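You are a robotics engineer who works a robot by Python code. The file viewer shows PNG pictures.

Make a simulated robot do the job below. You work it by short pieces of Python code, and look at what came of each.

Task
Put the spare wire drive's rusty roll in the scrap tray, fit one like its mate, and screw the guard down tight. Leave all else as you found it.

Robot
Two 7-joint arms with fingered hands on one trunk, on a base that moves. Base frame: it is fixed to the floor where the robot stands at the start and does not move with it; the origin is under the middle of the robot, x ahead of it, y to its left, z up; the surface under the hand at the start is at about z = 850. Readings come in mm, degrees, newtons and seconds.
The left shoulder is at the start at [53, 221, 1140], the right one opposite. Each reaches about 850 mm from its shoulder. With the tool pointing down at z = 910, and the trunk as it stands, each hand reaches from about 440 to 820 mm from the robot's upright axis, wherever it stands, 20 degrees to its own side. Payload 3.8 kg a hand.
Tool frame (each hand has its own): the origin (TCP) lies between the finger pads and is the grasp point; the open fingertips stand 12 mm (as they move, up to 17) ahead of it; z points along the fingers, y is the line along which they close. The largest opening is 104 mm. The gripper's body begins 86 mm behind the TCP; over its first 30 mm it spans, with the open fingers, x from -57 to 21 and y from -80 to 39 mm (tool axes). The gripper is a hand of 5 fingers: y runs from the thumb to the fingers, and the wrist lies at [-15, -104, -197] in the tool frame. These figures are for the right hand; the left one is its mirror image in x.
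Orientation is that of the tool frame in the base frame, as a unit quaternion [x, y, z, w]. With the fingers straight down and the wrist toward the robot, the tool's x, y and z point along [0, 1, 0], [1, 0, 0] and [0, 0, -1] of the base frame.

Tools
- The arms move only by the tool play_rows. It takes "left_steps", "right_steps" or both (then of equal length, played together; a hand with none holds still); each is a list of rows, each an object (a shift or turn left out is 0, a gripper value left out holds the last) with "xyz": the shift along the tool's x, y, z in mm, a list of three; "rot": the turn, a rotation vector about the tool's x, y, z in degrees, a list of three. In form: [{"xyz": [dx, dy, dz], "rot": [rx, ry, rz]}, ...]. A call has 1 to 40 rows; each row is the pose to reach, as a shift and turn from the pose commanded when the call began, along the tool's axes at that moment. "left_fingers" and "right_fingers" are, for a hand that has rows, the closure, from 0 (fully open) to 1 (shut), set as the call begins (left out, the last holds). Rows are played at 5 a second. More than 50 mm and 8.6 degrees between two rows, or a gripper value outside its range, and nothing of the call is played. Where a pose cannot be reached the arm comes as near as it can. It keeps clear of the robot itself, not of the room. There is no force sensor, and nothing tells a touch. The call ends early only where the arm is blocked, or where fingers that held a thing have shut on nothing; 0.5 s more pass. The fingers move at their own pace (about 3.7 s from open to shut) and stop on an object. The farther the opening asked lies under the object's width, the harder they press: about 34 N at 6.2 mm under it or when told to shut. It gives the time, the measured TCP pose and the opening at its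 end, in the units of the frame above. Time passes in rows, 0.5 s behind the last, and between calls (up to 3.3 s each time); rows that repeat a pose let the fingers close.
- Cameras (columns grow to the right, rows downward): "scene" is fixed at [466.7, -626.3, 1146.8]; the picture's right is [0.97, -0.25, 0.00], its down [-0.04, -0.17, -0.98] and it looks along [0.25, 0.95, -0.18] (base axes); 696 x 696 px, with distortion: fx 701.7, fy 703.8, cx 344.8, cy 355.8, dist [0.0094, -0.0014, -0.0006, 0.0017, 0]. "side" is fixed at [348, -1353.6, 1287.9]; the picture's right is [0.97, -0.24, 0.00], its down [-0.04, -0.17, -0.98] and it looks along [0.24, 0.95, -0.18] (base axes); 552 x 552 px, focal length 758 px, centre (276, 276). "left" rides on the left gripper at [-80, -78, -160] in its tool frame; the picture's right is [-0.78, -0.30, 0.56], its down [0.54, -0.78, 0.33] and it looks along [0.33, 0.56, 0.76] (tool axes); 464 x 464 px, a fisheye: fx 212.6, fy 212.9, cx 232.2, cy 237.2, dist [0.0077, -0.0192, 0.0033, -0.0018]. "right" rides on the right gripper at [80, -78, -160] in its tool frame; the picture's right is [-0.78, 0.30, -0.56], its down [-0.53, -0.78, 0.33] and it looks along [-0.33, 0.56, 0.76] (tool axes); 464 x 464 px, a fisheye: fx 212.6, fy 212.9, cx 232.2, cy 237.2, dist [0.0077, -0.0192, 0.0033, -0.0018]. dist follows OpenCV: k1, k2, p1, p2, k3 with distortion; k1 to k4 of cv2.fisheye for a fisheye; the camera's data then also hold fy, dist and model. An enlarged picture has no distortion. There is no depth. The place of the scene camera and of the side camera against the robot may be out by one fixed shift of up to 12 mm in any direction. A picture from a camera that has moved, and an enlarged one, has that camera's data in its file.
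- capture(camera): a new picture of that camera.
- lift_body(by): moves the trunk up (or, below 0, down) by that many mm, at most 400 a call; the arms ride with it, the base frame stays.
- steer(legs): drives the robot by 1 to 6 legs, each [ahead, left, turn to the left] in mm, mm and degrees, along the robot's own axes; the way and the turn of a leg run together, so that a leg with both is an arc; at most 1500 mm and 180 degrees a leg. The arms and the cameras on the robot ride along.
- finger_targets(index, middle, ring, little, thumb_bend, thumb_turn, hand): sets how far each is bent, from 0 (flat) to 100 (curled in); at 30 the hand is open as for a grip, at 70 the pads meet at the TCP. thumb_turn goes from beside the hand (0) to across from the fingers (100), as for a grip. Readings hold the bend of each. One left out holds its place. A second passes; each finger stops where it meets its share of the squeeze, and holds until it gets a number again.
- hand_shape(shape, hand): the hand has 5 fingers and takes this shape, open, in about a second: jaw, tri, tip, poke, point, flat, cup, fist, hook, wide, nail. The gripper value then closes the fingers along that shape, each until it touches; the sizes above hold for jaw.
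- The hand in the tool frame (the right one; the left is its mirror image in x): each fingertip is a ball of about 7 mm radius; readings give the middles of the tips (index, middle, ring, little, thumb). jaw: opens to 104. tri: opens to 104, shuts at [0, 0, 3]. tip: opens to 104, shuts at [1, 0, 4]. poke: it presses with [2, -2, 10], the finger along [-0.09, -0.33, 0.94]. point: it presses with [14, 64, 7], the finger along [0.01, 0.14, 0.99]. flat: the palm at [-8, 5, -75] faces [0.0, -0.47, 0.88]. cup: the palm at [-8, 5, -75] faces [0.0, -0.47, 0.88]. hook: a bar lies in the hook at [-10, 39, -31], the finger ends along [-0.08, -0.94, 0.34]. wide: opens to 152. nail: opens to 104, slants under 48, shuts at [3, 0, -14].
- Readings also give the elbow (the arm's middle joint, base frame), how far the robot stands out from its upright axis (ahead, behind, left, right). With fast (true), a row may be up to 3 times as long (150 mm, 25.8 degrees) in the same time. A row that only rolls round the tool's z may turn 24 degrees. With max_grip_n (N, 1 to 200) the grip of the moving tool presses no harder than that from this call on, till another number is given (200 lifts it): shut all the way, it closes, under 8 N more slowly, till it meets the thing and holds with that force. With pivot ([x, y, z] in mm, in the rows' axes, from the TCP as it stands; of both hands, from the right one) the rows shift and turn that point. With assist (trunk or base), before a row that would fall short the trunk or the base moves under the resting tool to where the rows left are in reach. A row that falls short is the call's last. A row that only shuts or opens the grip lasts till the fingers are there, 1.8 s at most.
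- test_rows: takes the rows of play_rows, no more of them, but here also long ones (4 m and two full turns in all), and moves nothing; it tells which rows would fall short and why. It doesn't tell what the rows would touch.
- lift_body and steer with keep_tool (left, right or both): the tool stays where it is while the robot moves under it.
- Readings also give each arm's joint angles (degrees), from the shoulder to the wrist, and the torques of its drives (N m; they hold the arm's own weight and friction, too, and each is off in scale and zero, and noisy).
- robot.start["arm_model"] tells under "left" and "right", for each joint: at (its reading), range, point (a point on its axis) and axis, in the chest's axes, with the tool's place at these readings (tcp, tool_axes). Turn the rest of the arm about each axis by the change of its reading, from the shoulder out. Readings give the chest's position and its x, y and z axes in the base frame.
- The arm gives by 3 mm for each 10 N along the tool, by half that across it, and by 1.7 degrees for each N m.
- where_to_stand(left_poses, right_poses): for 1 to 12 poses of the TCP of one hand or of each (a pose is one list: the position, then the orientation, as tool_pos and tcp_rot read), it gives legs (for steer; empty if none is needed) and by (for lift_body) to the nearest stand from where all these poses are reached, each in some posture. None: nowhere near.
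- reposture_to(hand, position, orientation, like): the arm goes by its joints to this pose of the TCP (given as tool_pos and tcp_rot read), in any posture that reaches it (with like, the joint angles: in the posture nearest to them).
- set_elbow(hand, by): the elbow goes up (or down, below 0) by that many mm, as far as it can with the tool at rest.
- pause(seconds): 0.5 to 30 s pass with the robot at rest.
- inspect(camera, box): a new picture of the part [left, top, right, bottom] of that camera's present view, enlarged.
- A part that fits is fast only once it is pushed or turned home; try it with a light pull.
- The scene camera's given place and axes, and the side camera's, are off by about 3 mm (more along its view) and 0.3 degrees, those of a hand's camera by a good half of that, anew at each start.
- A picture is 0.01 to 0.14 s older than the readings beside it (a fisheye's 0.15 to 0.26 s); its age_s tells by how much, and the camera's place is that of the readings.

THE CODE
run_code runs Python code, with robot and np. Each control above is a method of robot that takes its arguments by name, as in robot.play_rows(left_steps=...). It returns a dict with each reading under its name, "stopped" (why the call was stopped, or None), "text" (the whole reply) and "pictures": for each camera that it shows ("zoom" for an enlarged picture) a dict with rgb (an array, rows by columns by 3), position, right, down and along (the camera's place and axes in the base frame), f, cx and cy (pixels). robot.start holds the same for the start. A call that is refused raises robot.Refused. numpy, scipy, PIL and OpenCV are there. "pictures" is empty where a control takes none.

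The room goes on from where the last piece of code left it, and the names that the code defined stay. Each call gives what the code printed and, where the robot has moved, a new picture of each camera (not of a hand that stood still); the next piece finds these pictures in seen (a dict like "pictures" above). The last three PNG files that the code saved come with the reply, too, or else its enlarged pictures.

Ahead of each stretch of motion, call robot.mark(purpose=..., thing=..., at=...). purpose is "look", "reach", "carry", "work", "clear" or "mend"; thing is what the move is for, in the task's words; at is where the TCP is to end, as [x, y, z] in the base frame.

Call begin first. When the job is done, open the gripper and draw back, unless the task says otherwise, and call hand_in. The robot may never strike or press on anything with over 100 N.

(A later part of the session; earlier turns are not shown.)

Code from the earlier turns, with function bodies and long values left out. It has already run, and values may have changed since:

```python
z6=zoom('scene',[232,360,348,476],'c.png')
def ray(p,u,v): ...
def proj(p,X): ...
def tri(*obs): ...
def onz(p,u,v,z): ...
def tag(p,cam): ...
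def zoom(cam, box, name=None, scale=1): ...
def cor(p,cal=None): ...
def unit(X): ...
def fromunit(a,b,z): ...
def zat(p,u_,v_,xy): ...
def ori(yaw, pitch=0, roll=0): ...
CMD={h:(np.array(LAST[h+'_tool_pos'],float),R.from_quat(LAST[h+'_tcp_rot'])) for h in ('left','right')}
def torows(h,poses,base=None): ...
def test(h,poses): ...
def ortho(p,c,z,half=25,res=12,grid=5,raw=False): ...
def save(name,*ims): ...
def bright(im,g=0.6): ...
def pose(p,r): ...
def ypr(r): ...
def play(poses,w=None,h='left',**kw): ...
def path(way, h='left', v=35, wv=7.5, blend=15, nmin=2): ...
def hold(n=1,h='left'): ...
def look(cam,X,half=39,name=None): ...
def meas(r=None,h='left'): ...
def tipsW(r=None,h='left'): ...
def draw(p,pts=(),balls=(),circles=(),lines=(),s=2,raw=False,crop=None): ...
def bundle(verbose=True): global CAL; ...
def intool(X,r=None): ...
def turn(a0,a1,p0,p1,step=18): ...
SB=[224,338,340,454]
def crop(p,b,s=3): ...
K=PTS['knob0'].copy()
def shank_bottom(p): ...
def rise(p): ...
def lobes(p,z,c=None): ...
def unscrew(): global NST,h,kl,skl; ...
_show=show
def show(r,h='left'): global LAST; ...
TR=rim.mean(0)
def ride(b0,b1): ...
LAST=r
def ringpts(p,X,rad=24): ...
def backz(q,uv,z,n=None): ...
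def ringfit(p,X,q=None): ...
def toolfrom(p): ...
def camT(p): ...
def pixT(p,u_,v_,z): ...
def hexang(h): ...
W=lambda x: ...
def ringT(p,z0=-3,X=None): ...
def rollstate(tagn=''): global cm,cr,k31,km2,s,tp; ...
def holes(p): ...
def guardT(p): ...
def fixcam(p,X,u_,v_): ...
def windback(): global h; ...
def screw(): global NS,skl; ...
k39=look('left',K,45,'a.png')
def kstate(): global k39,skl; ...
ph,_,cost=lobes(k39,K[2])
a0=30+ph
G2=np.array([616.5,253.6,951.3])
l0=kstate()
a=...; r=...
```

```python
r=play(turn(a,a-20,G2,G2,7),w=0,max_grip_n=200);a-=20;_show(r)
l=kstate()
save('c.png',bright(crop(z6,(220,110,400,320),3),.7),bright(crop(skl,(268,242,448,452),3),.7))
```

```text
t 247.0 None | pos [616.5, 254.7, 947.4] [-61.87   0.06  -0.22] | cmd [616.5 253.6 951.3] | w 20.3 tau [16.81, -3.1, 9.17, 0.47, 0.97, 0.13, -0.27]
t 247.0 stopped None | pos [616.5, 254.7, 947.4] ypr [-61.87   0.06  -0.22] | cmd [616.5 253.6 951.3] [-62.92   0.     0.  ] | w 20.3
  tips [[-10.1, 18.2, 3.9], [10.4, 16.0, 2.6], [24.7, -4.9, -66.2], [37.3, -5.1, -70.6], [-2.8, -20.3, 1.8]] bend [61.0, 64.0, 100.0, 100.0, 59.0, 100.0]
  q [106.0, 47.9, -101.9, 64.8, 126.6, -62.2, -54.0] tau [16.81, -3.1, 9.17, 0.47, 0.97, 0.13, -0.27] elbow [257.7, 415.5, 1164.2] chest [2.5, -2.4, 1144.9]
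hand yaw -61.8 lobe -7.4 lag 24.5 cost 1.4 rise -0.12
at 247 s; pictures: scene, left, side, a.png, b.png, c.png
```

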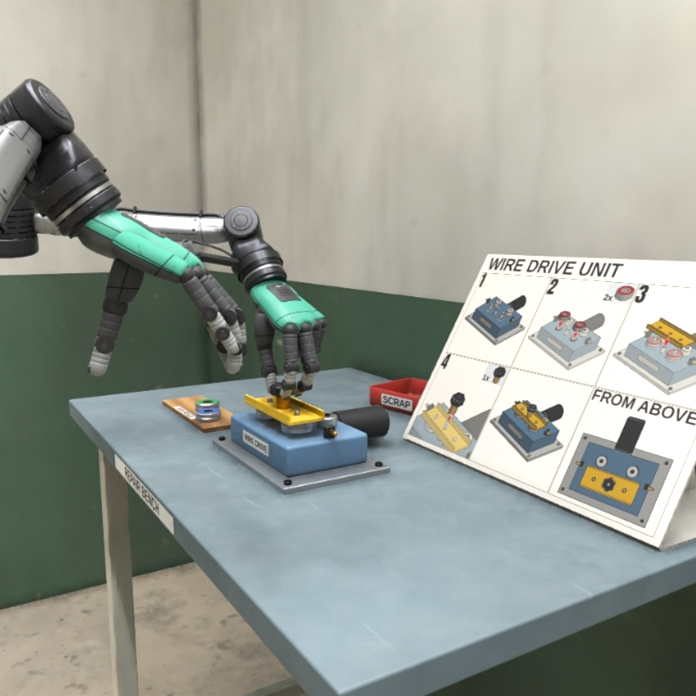

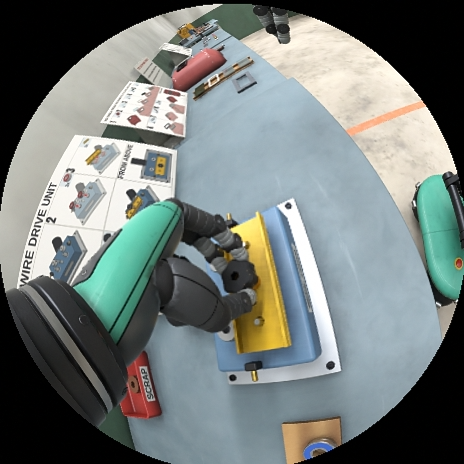

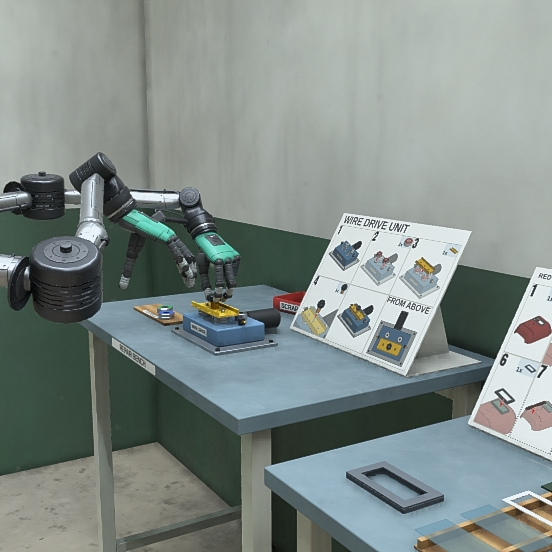

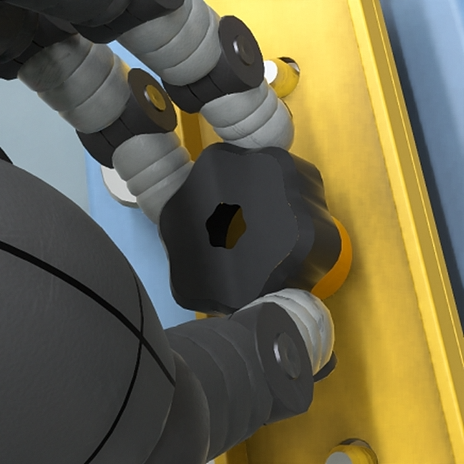

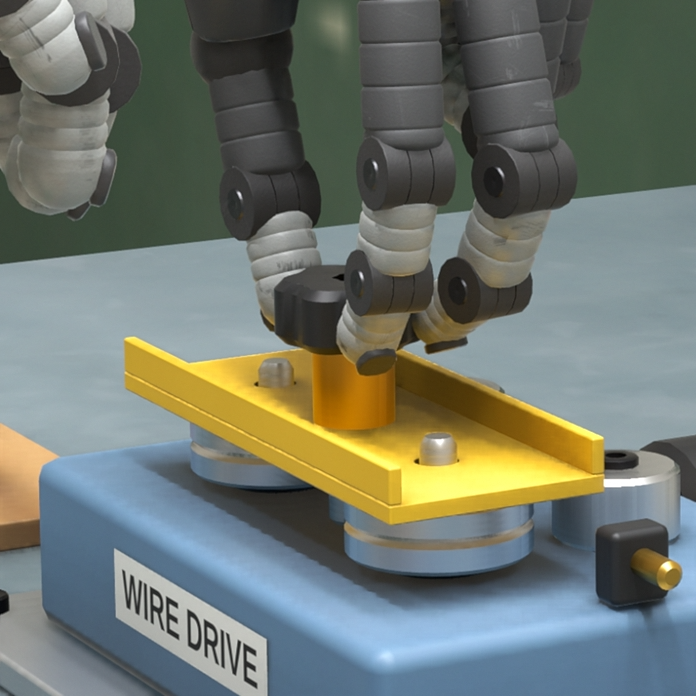

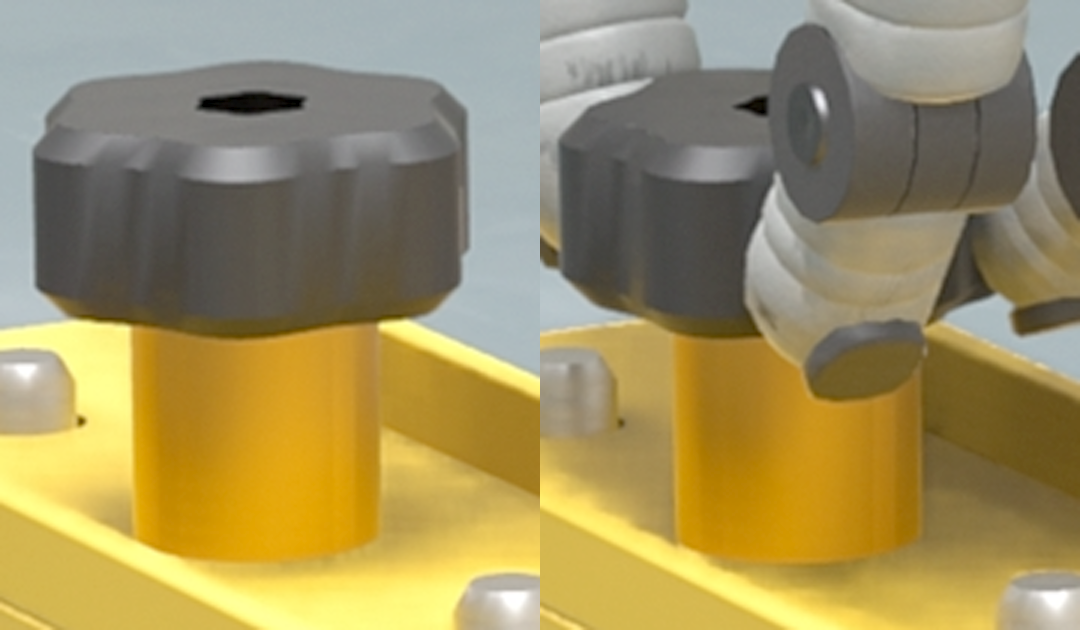

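```python
r=play(turn(a,a-17,G2,G2,6));a-=17;_show(r)
l_prev=l;l=kstate()
if (l-l_prev)%60<13:
    r=play(turn(a,a-15,G2,G2,6));a-=15;_show(r)
    l=kstate()
save('c.png',bright(ortho(k39,K,K[2])))
```

```text
t 248.4 None | pos [616.3, 254.1, 948.7] [-78.86  -0.1   -0.13] | cmd [616.5 253.6 951.3] | w 20.9 tau [17.39, -1.63, 7.31, 0.09, 0.76, -0.39, -0.37]
t 248.4 stopped None | pos [616.3, 254.1, 948.7] ypr [-78.86  -0.1   -0.13] | cmd [616.5 253.6 951.3] [-79.92   0.     0.  ] | w 20.9
  tips [[-6.0, 19.6, 3.9], [10.4, 16.0, 2.6], [24.7, -4.9, -66.2], [37.3, -5.1, -70.6], [-5.0, -19.6, 2.3]] bend [60.0, 64.0, 100.0, 100.0, 59.0, 100.0]
  q [102.3, 40.6, -96.9, 50.6, 130.5, -76.3, -73.8] tau [17.39, -1.63, 7.31, 0.09, 0.76, -0.39, -0.37] elbow [284.1, 386.0, 1150.9] chest [2.7, -2.8, 1144.9]
hand yaw -78.8 lobe -12.2 lag -23.3 cost 0.9 rise -0.10
t 249.9 None | pos [616.9, 254.7, 948.8] [-94.01  -0.25  -0.56] | cmd [616.5 253.6 951.3] | w 20.0 tau [18.48, -0.79, 5.69, -0.44, 0.67, 1.56, -0.42]
t 249.9 stopped None | pos [616.9, 254.7, 948.8] ypr [-94.01  -0.25  -0.56] | cmd [616.5 253.6 951.3] [-94.92   0.     0.  ] | w 20.0
  tips [[-9.6, 19.7, 3.7], [10.3, 16.3, 4.0], [24.7, -4.9, -66.2], [37.3, -5.1, -70.6], [-8.0, -18.8, 2.3]] bend [61.0, 63.0, 100.0, 100.0, 59.0, 98.0]
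  q [100.3, 29.2, -94.3, 30.6, 130.9, -91.5, -92.0] tau [18.48, -0.79, 5.69, -0.44, 0.67, 1.56, -0.42] elbow [309.6, 335.8, 1145.4] chest [2.9, -2.6, 1144.9]
hand yaw -93.9 lobe -18.8 lag -14.9 cost 3.1 rise -0.10
at 250 s; pictures: scene, left, side, a.png, b.png, c.png
```

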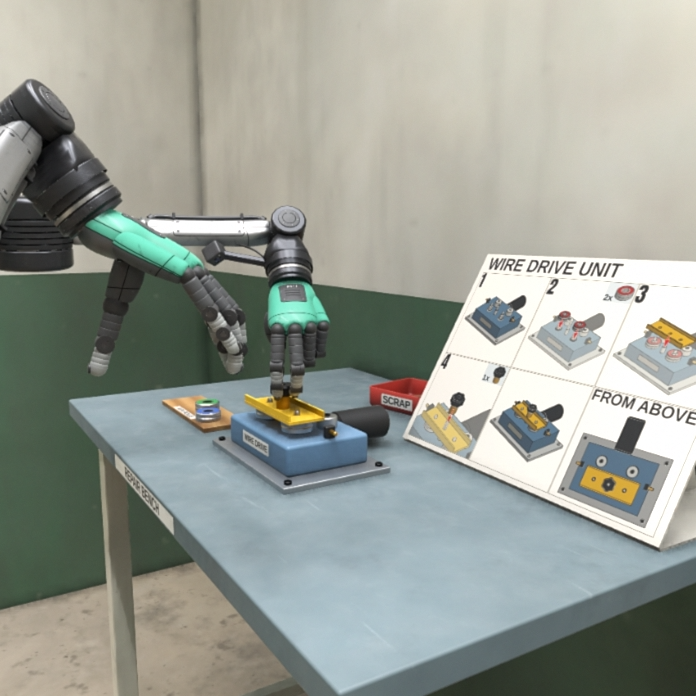

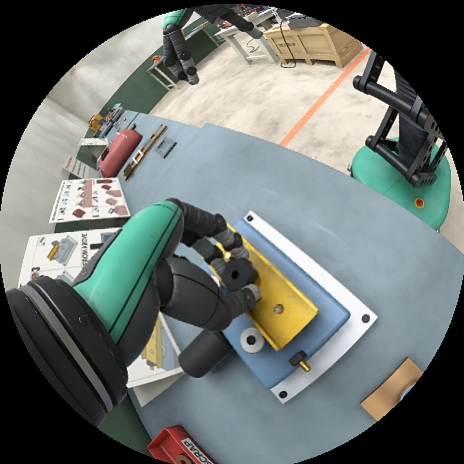

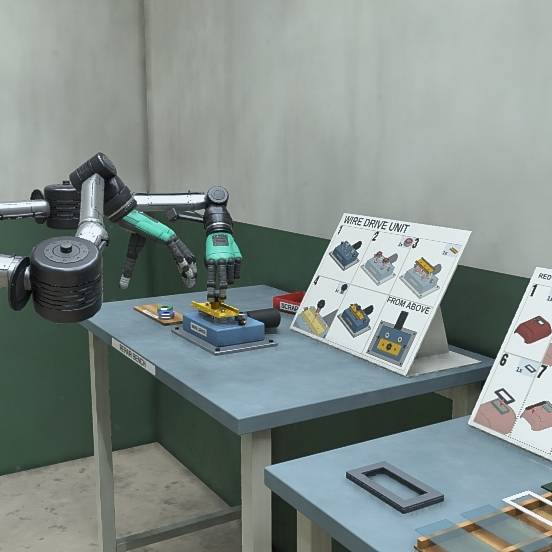

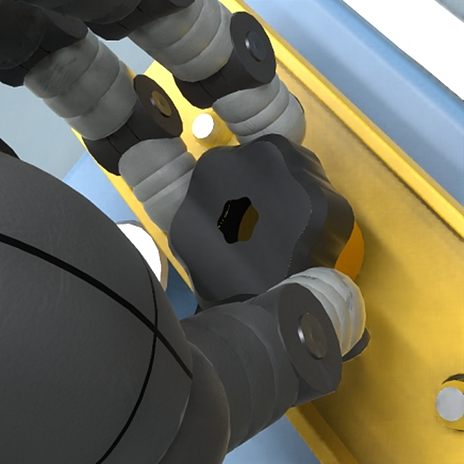

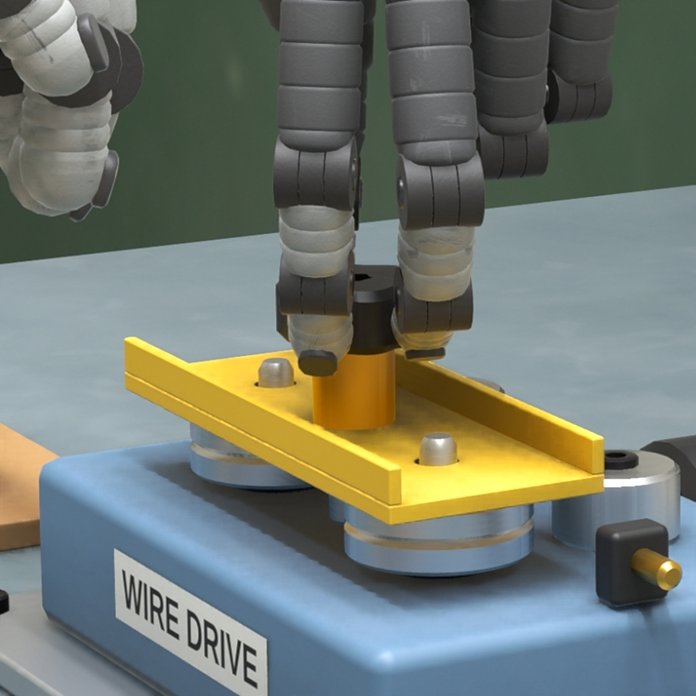

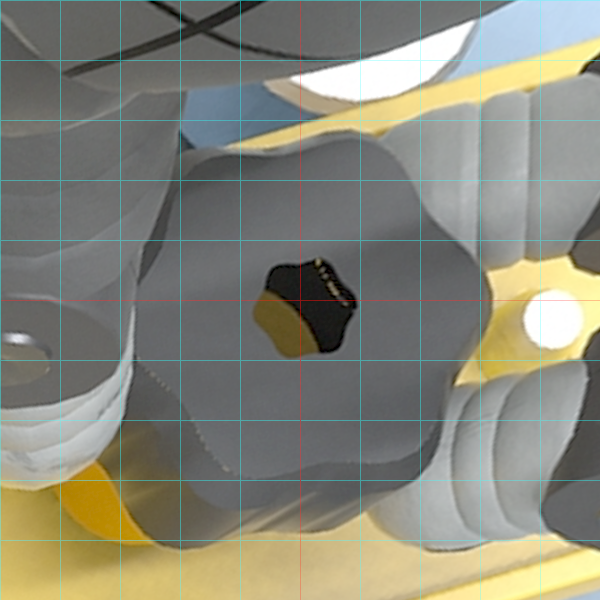

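```python
robot.mark(purpose='clear',thing='guard knob',at=[470,400,1030])
r=play(hold(1),w=52);l=kstate();ph,_,cost=lobes(k39,K[2])
if ph<-8:
    p,q=CMD['left']
    ps=path([([p[0]-2,p[1],995],ori(-91)),([470,400,1030],ori(-15))],v=28,blend=12)
    t=test('left',ps);print(t['text']);assert 'every row' in t['text']
    r=play(ps,w=104);_show(r)
    sf=zoom('scene',SB,'b.png');kf=look('left',K,45);kt_=look('left',[TR[0],TR[1],865],39);save('a.png',kf['rgb'],kt_['rgb']);print(lobes(kf,K[2]),rise(sf))
    zoom('scene',[150,300,440,590],'c.png')
```

```text
t 251.5 None | pos [615.8, 254.2, 949.3] [-94.7   -0.02  -0.46] | cmd [616.5 253.6 951.3] | w 52.0 tau [17.9, -0.23, 5.19, -0.59, 0.66, -0.01, 0.0]
hand yaw -94.7 lobe -19.9 lag -15.2 cost 1.2 rise -0.03
every row is in reach
left fingertips at the last pose, as now bent (base frame): [[500.0, 383.0, 1024.0], [504.0, 399.0, 1025.0], [470.0, 425.0, 1085.0], [472.0, 436.0, 1091.0], [437.0, 408.0, 1026.0]]
t 254.8 None | pos [468.4, 399.7, 1029.5] [-15.11   0.32  -0.04] | cmd [ 470.  400. 1030.] | w 98.4 tau [7.07, -4.69, 9.21, -0.59, -0.17, 0.91, 0.04]
t 254.8 stopped None | pos [468.4, 399.7, 1029.5] ypr [-15.11   0.32  -0.04] | cmd [ 470.  400. 1030.] [-15.   0.   0.] | w 98.4
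  tips [[-9.5, 58.6, 3.2], [9.3, 58.3, 3.1], [24.9, -7.1, -54.9], [36.4, -8.0, -61.7], [0.4, -60.4, 1.6]] bend [30.0, 30.0, 95.0, 96.0, 34.0, 97.0]
  q [119.9, 91.6, -96.6, 109.1, 92.3, -67.6, 3.3] tau [7.07, -4.69, 9.21, -0.59, -0.17, 0.91, 0.04] elbow [62.4, 510.3, 1144.3] chest [2.3, -2.7, 1144.7]
(np.float64(-21.108364276876134), array([-2.05,  0.7 ]), np.float64(4.755935385656082)) -0.022020222405984953
at 255 s; pictures: scene, left, side, b.png, a.png, c.png
```

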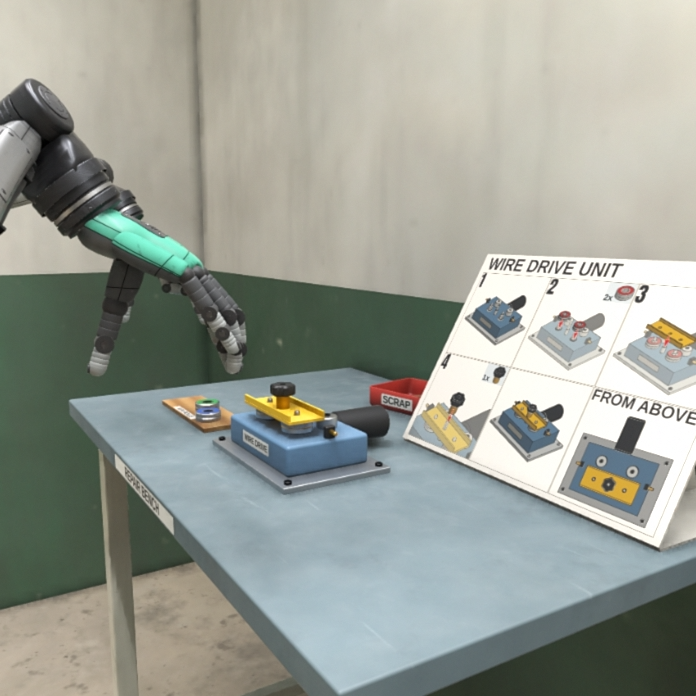

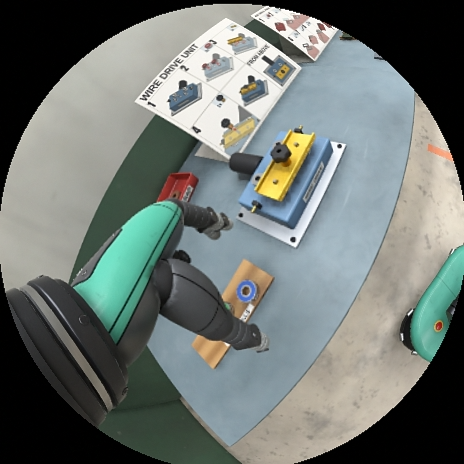

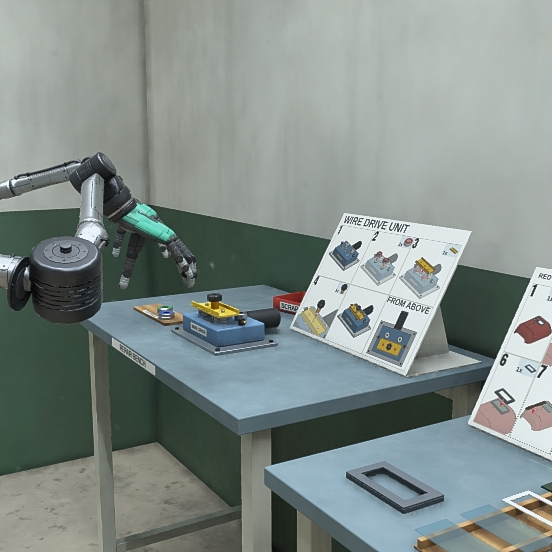

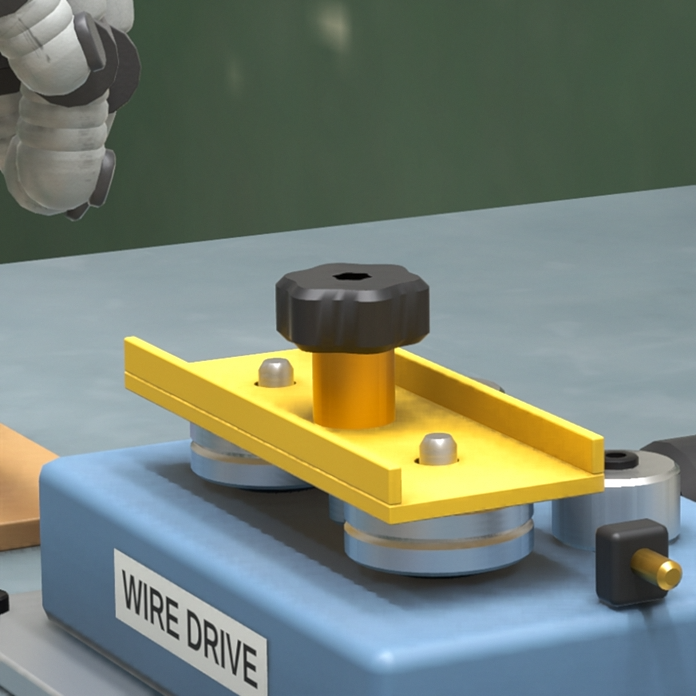

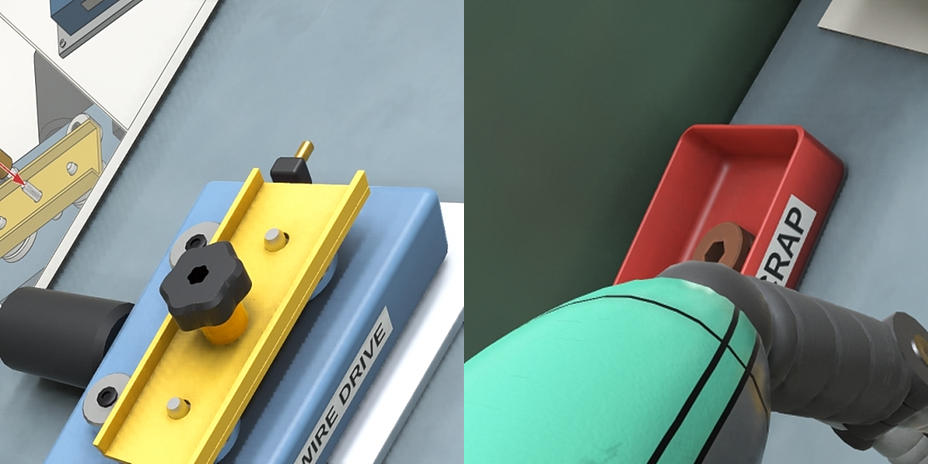

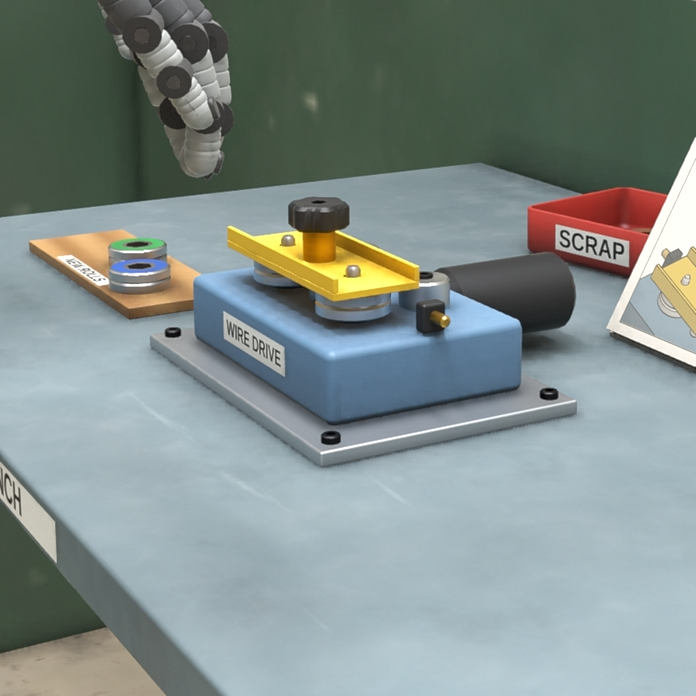

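Request:
hand_in()

```text
Handed in.
```

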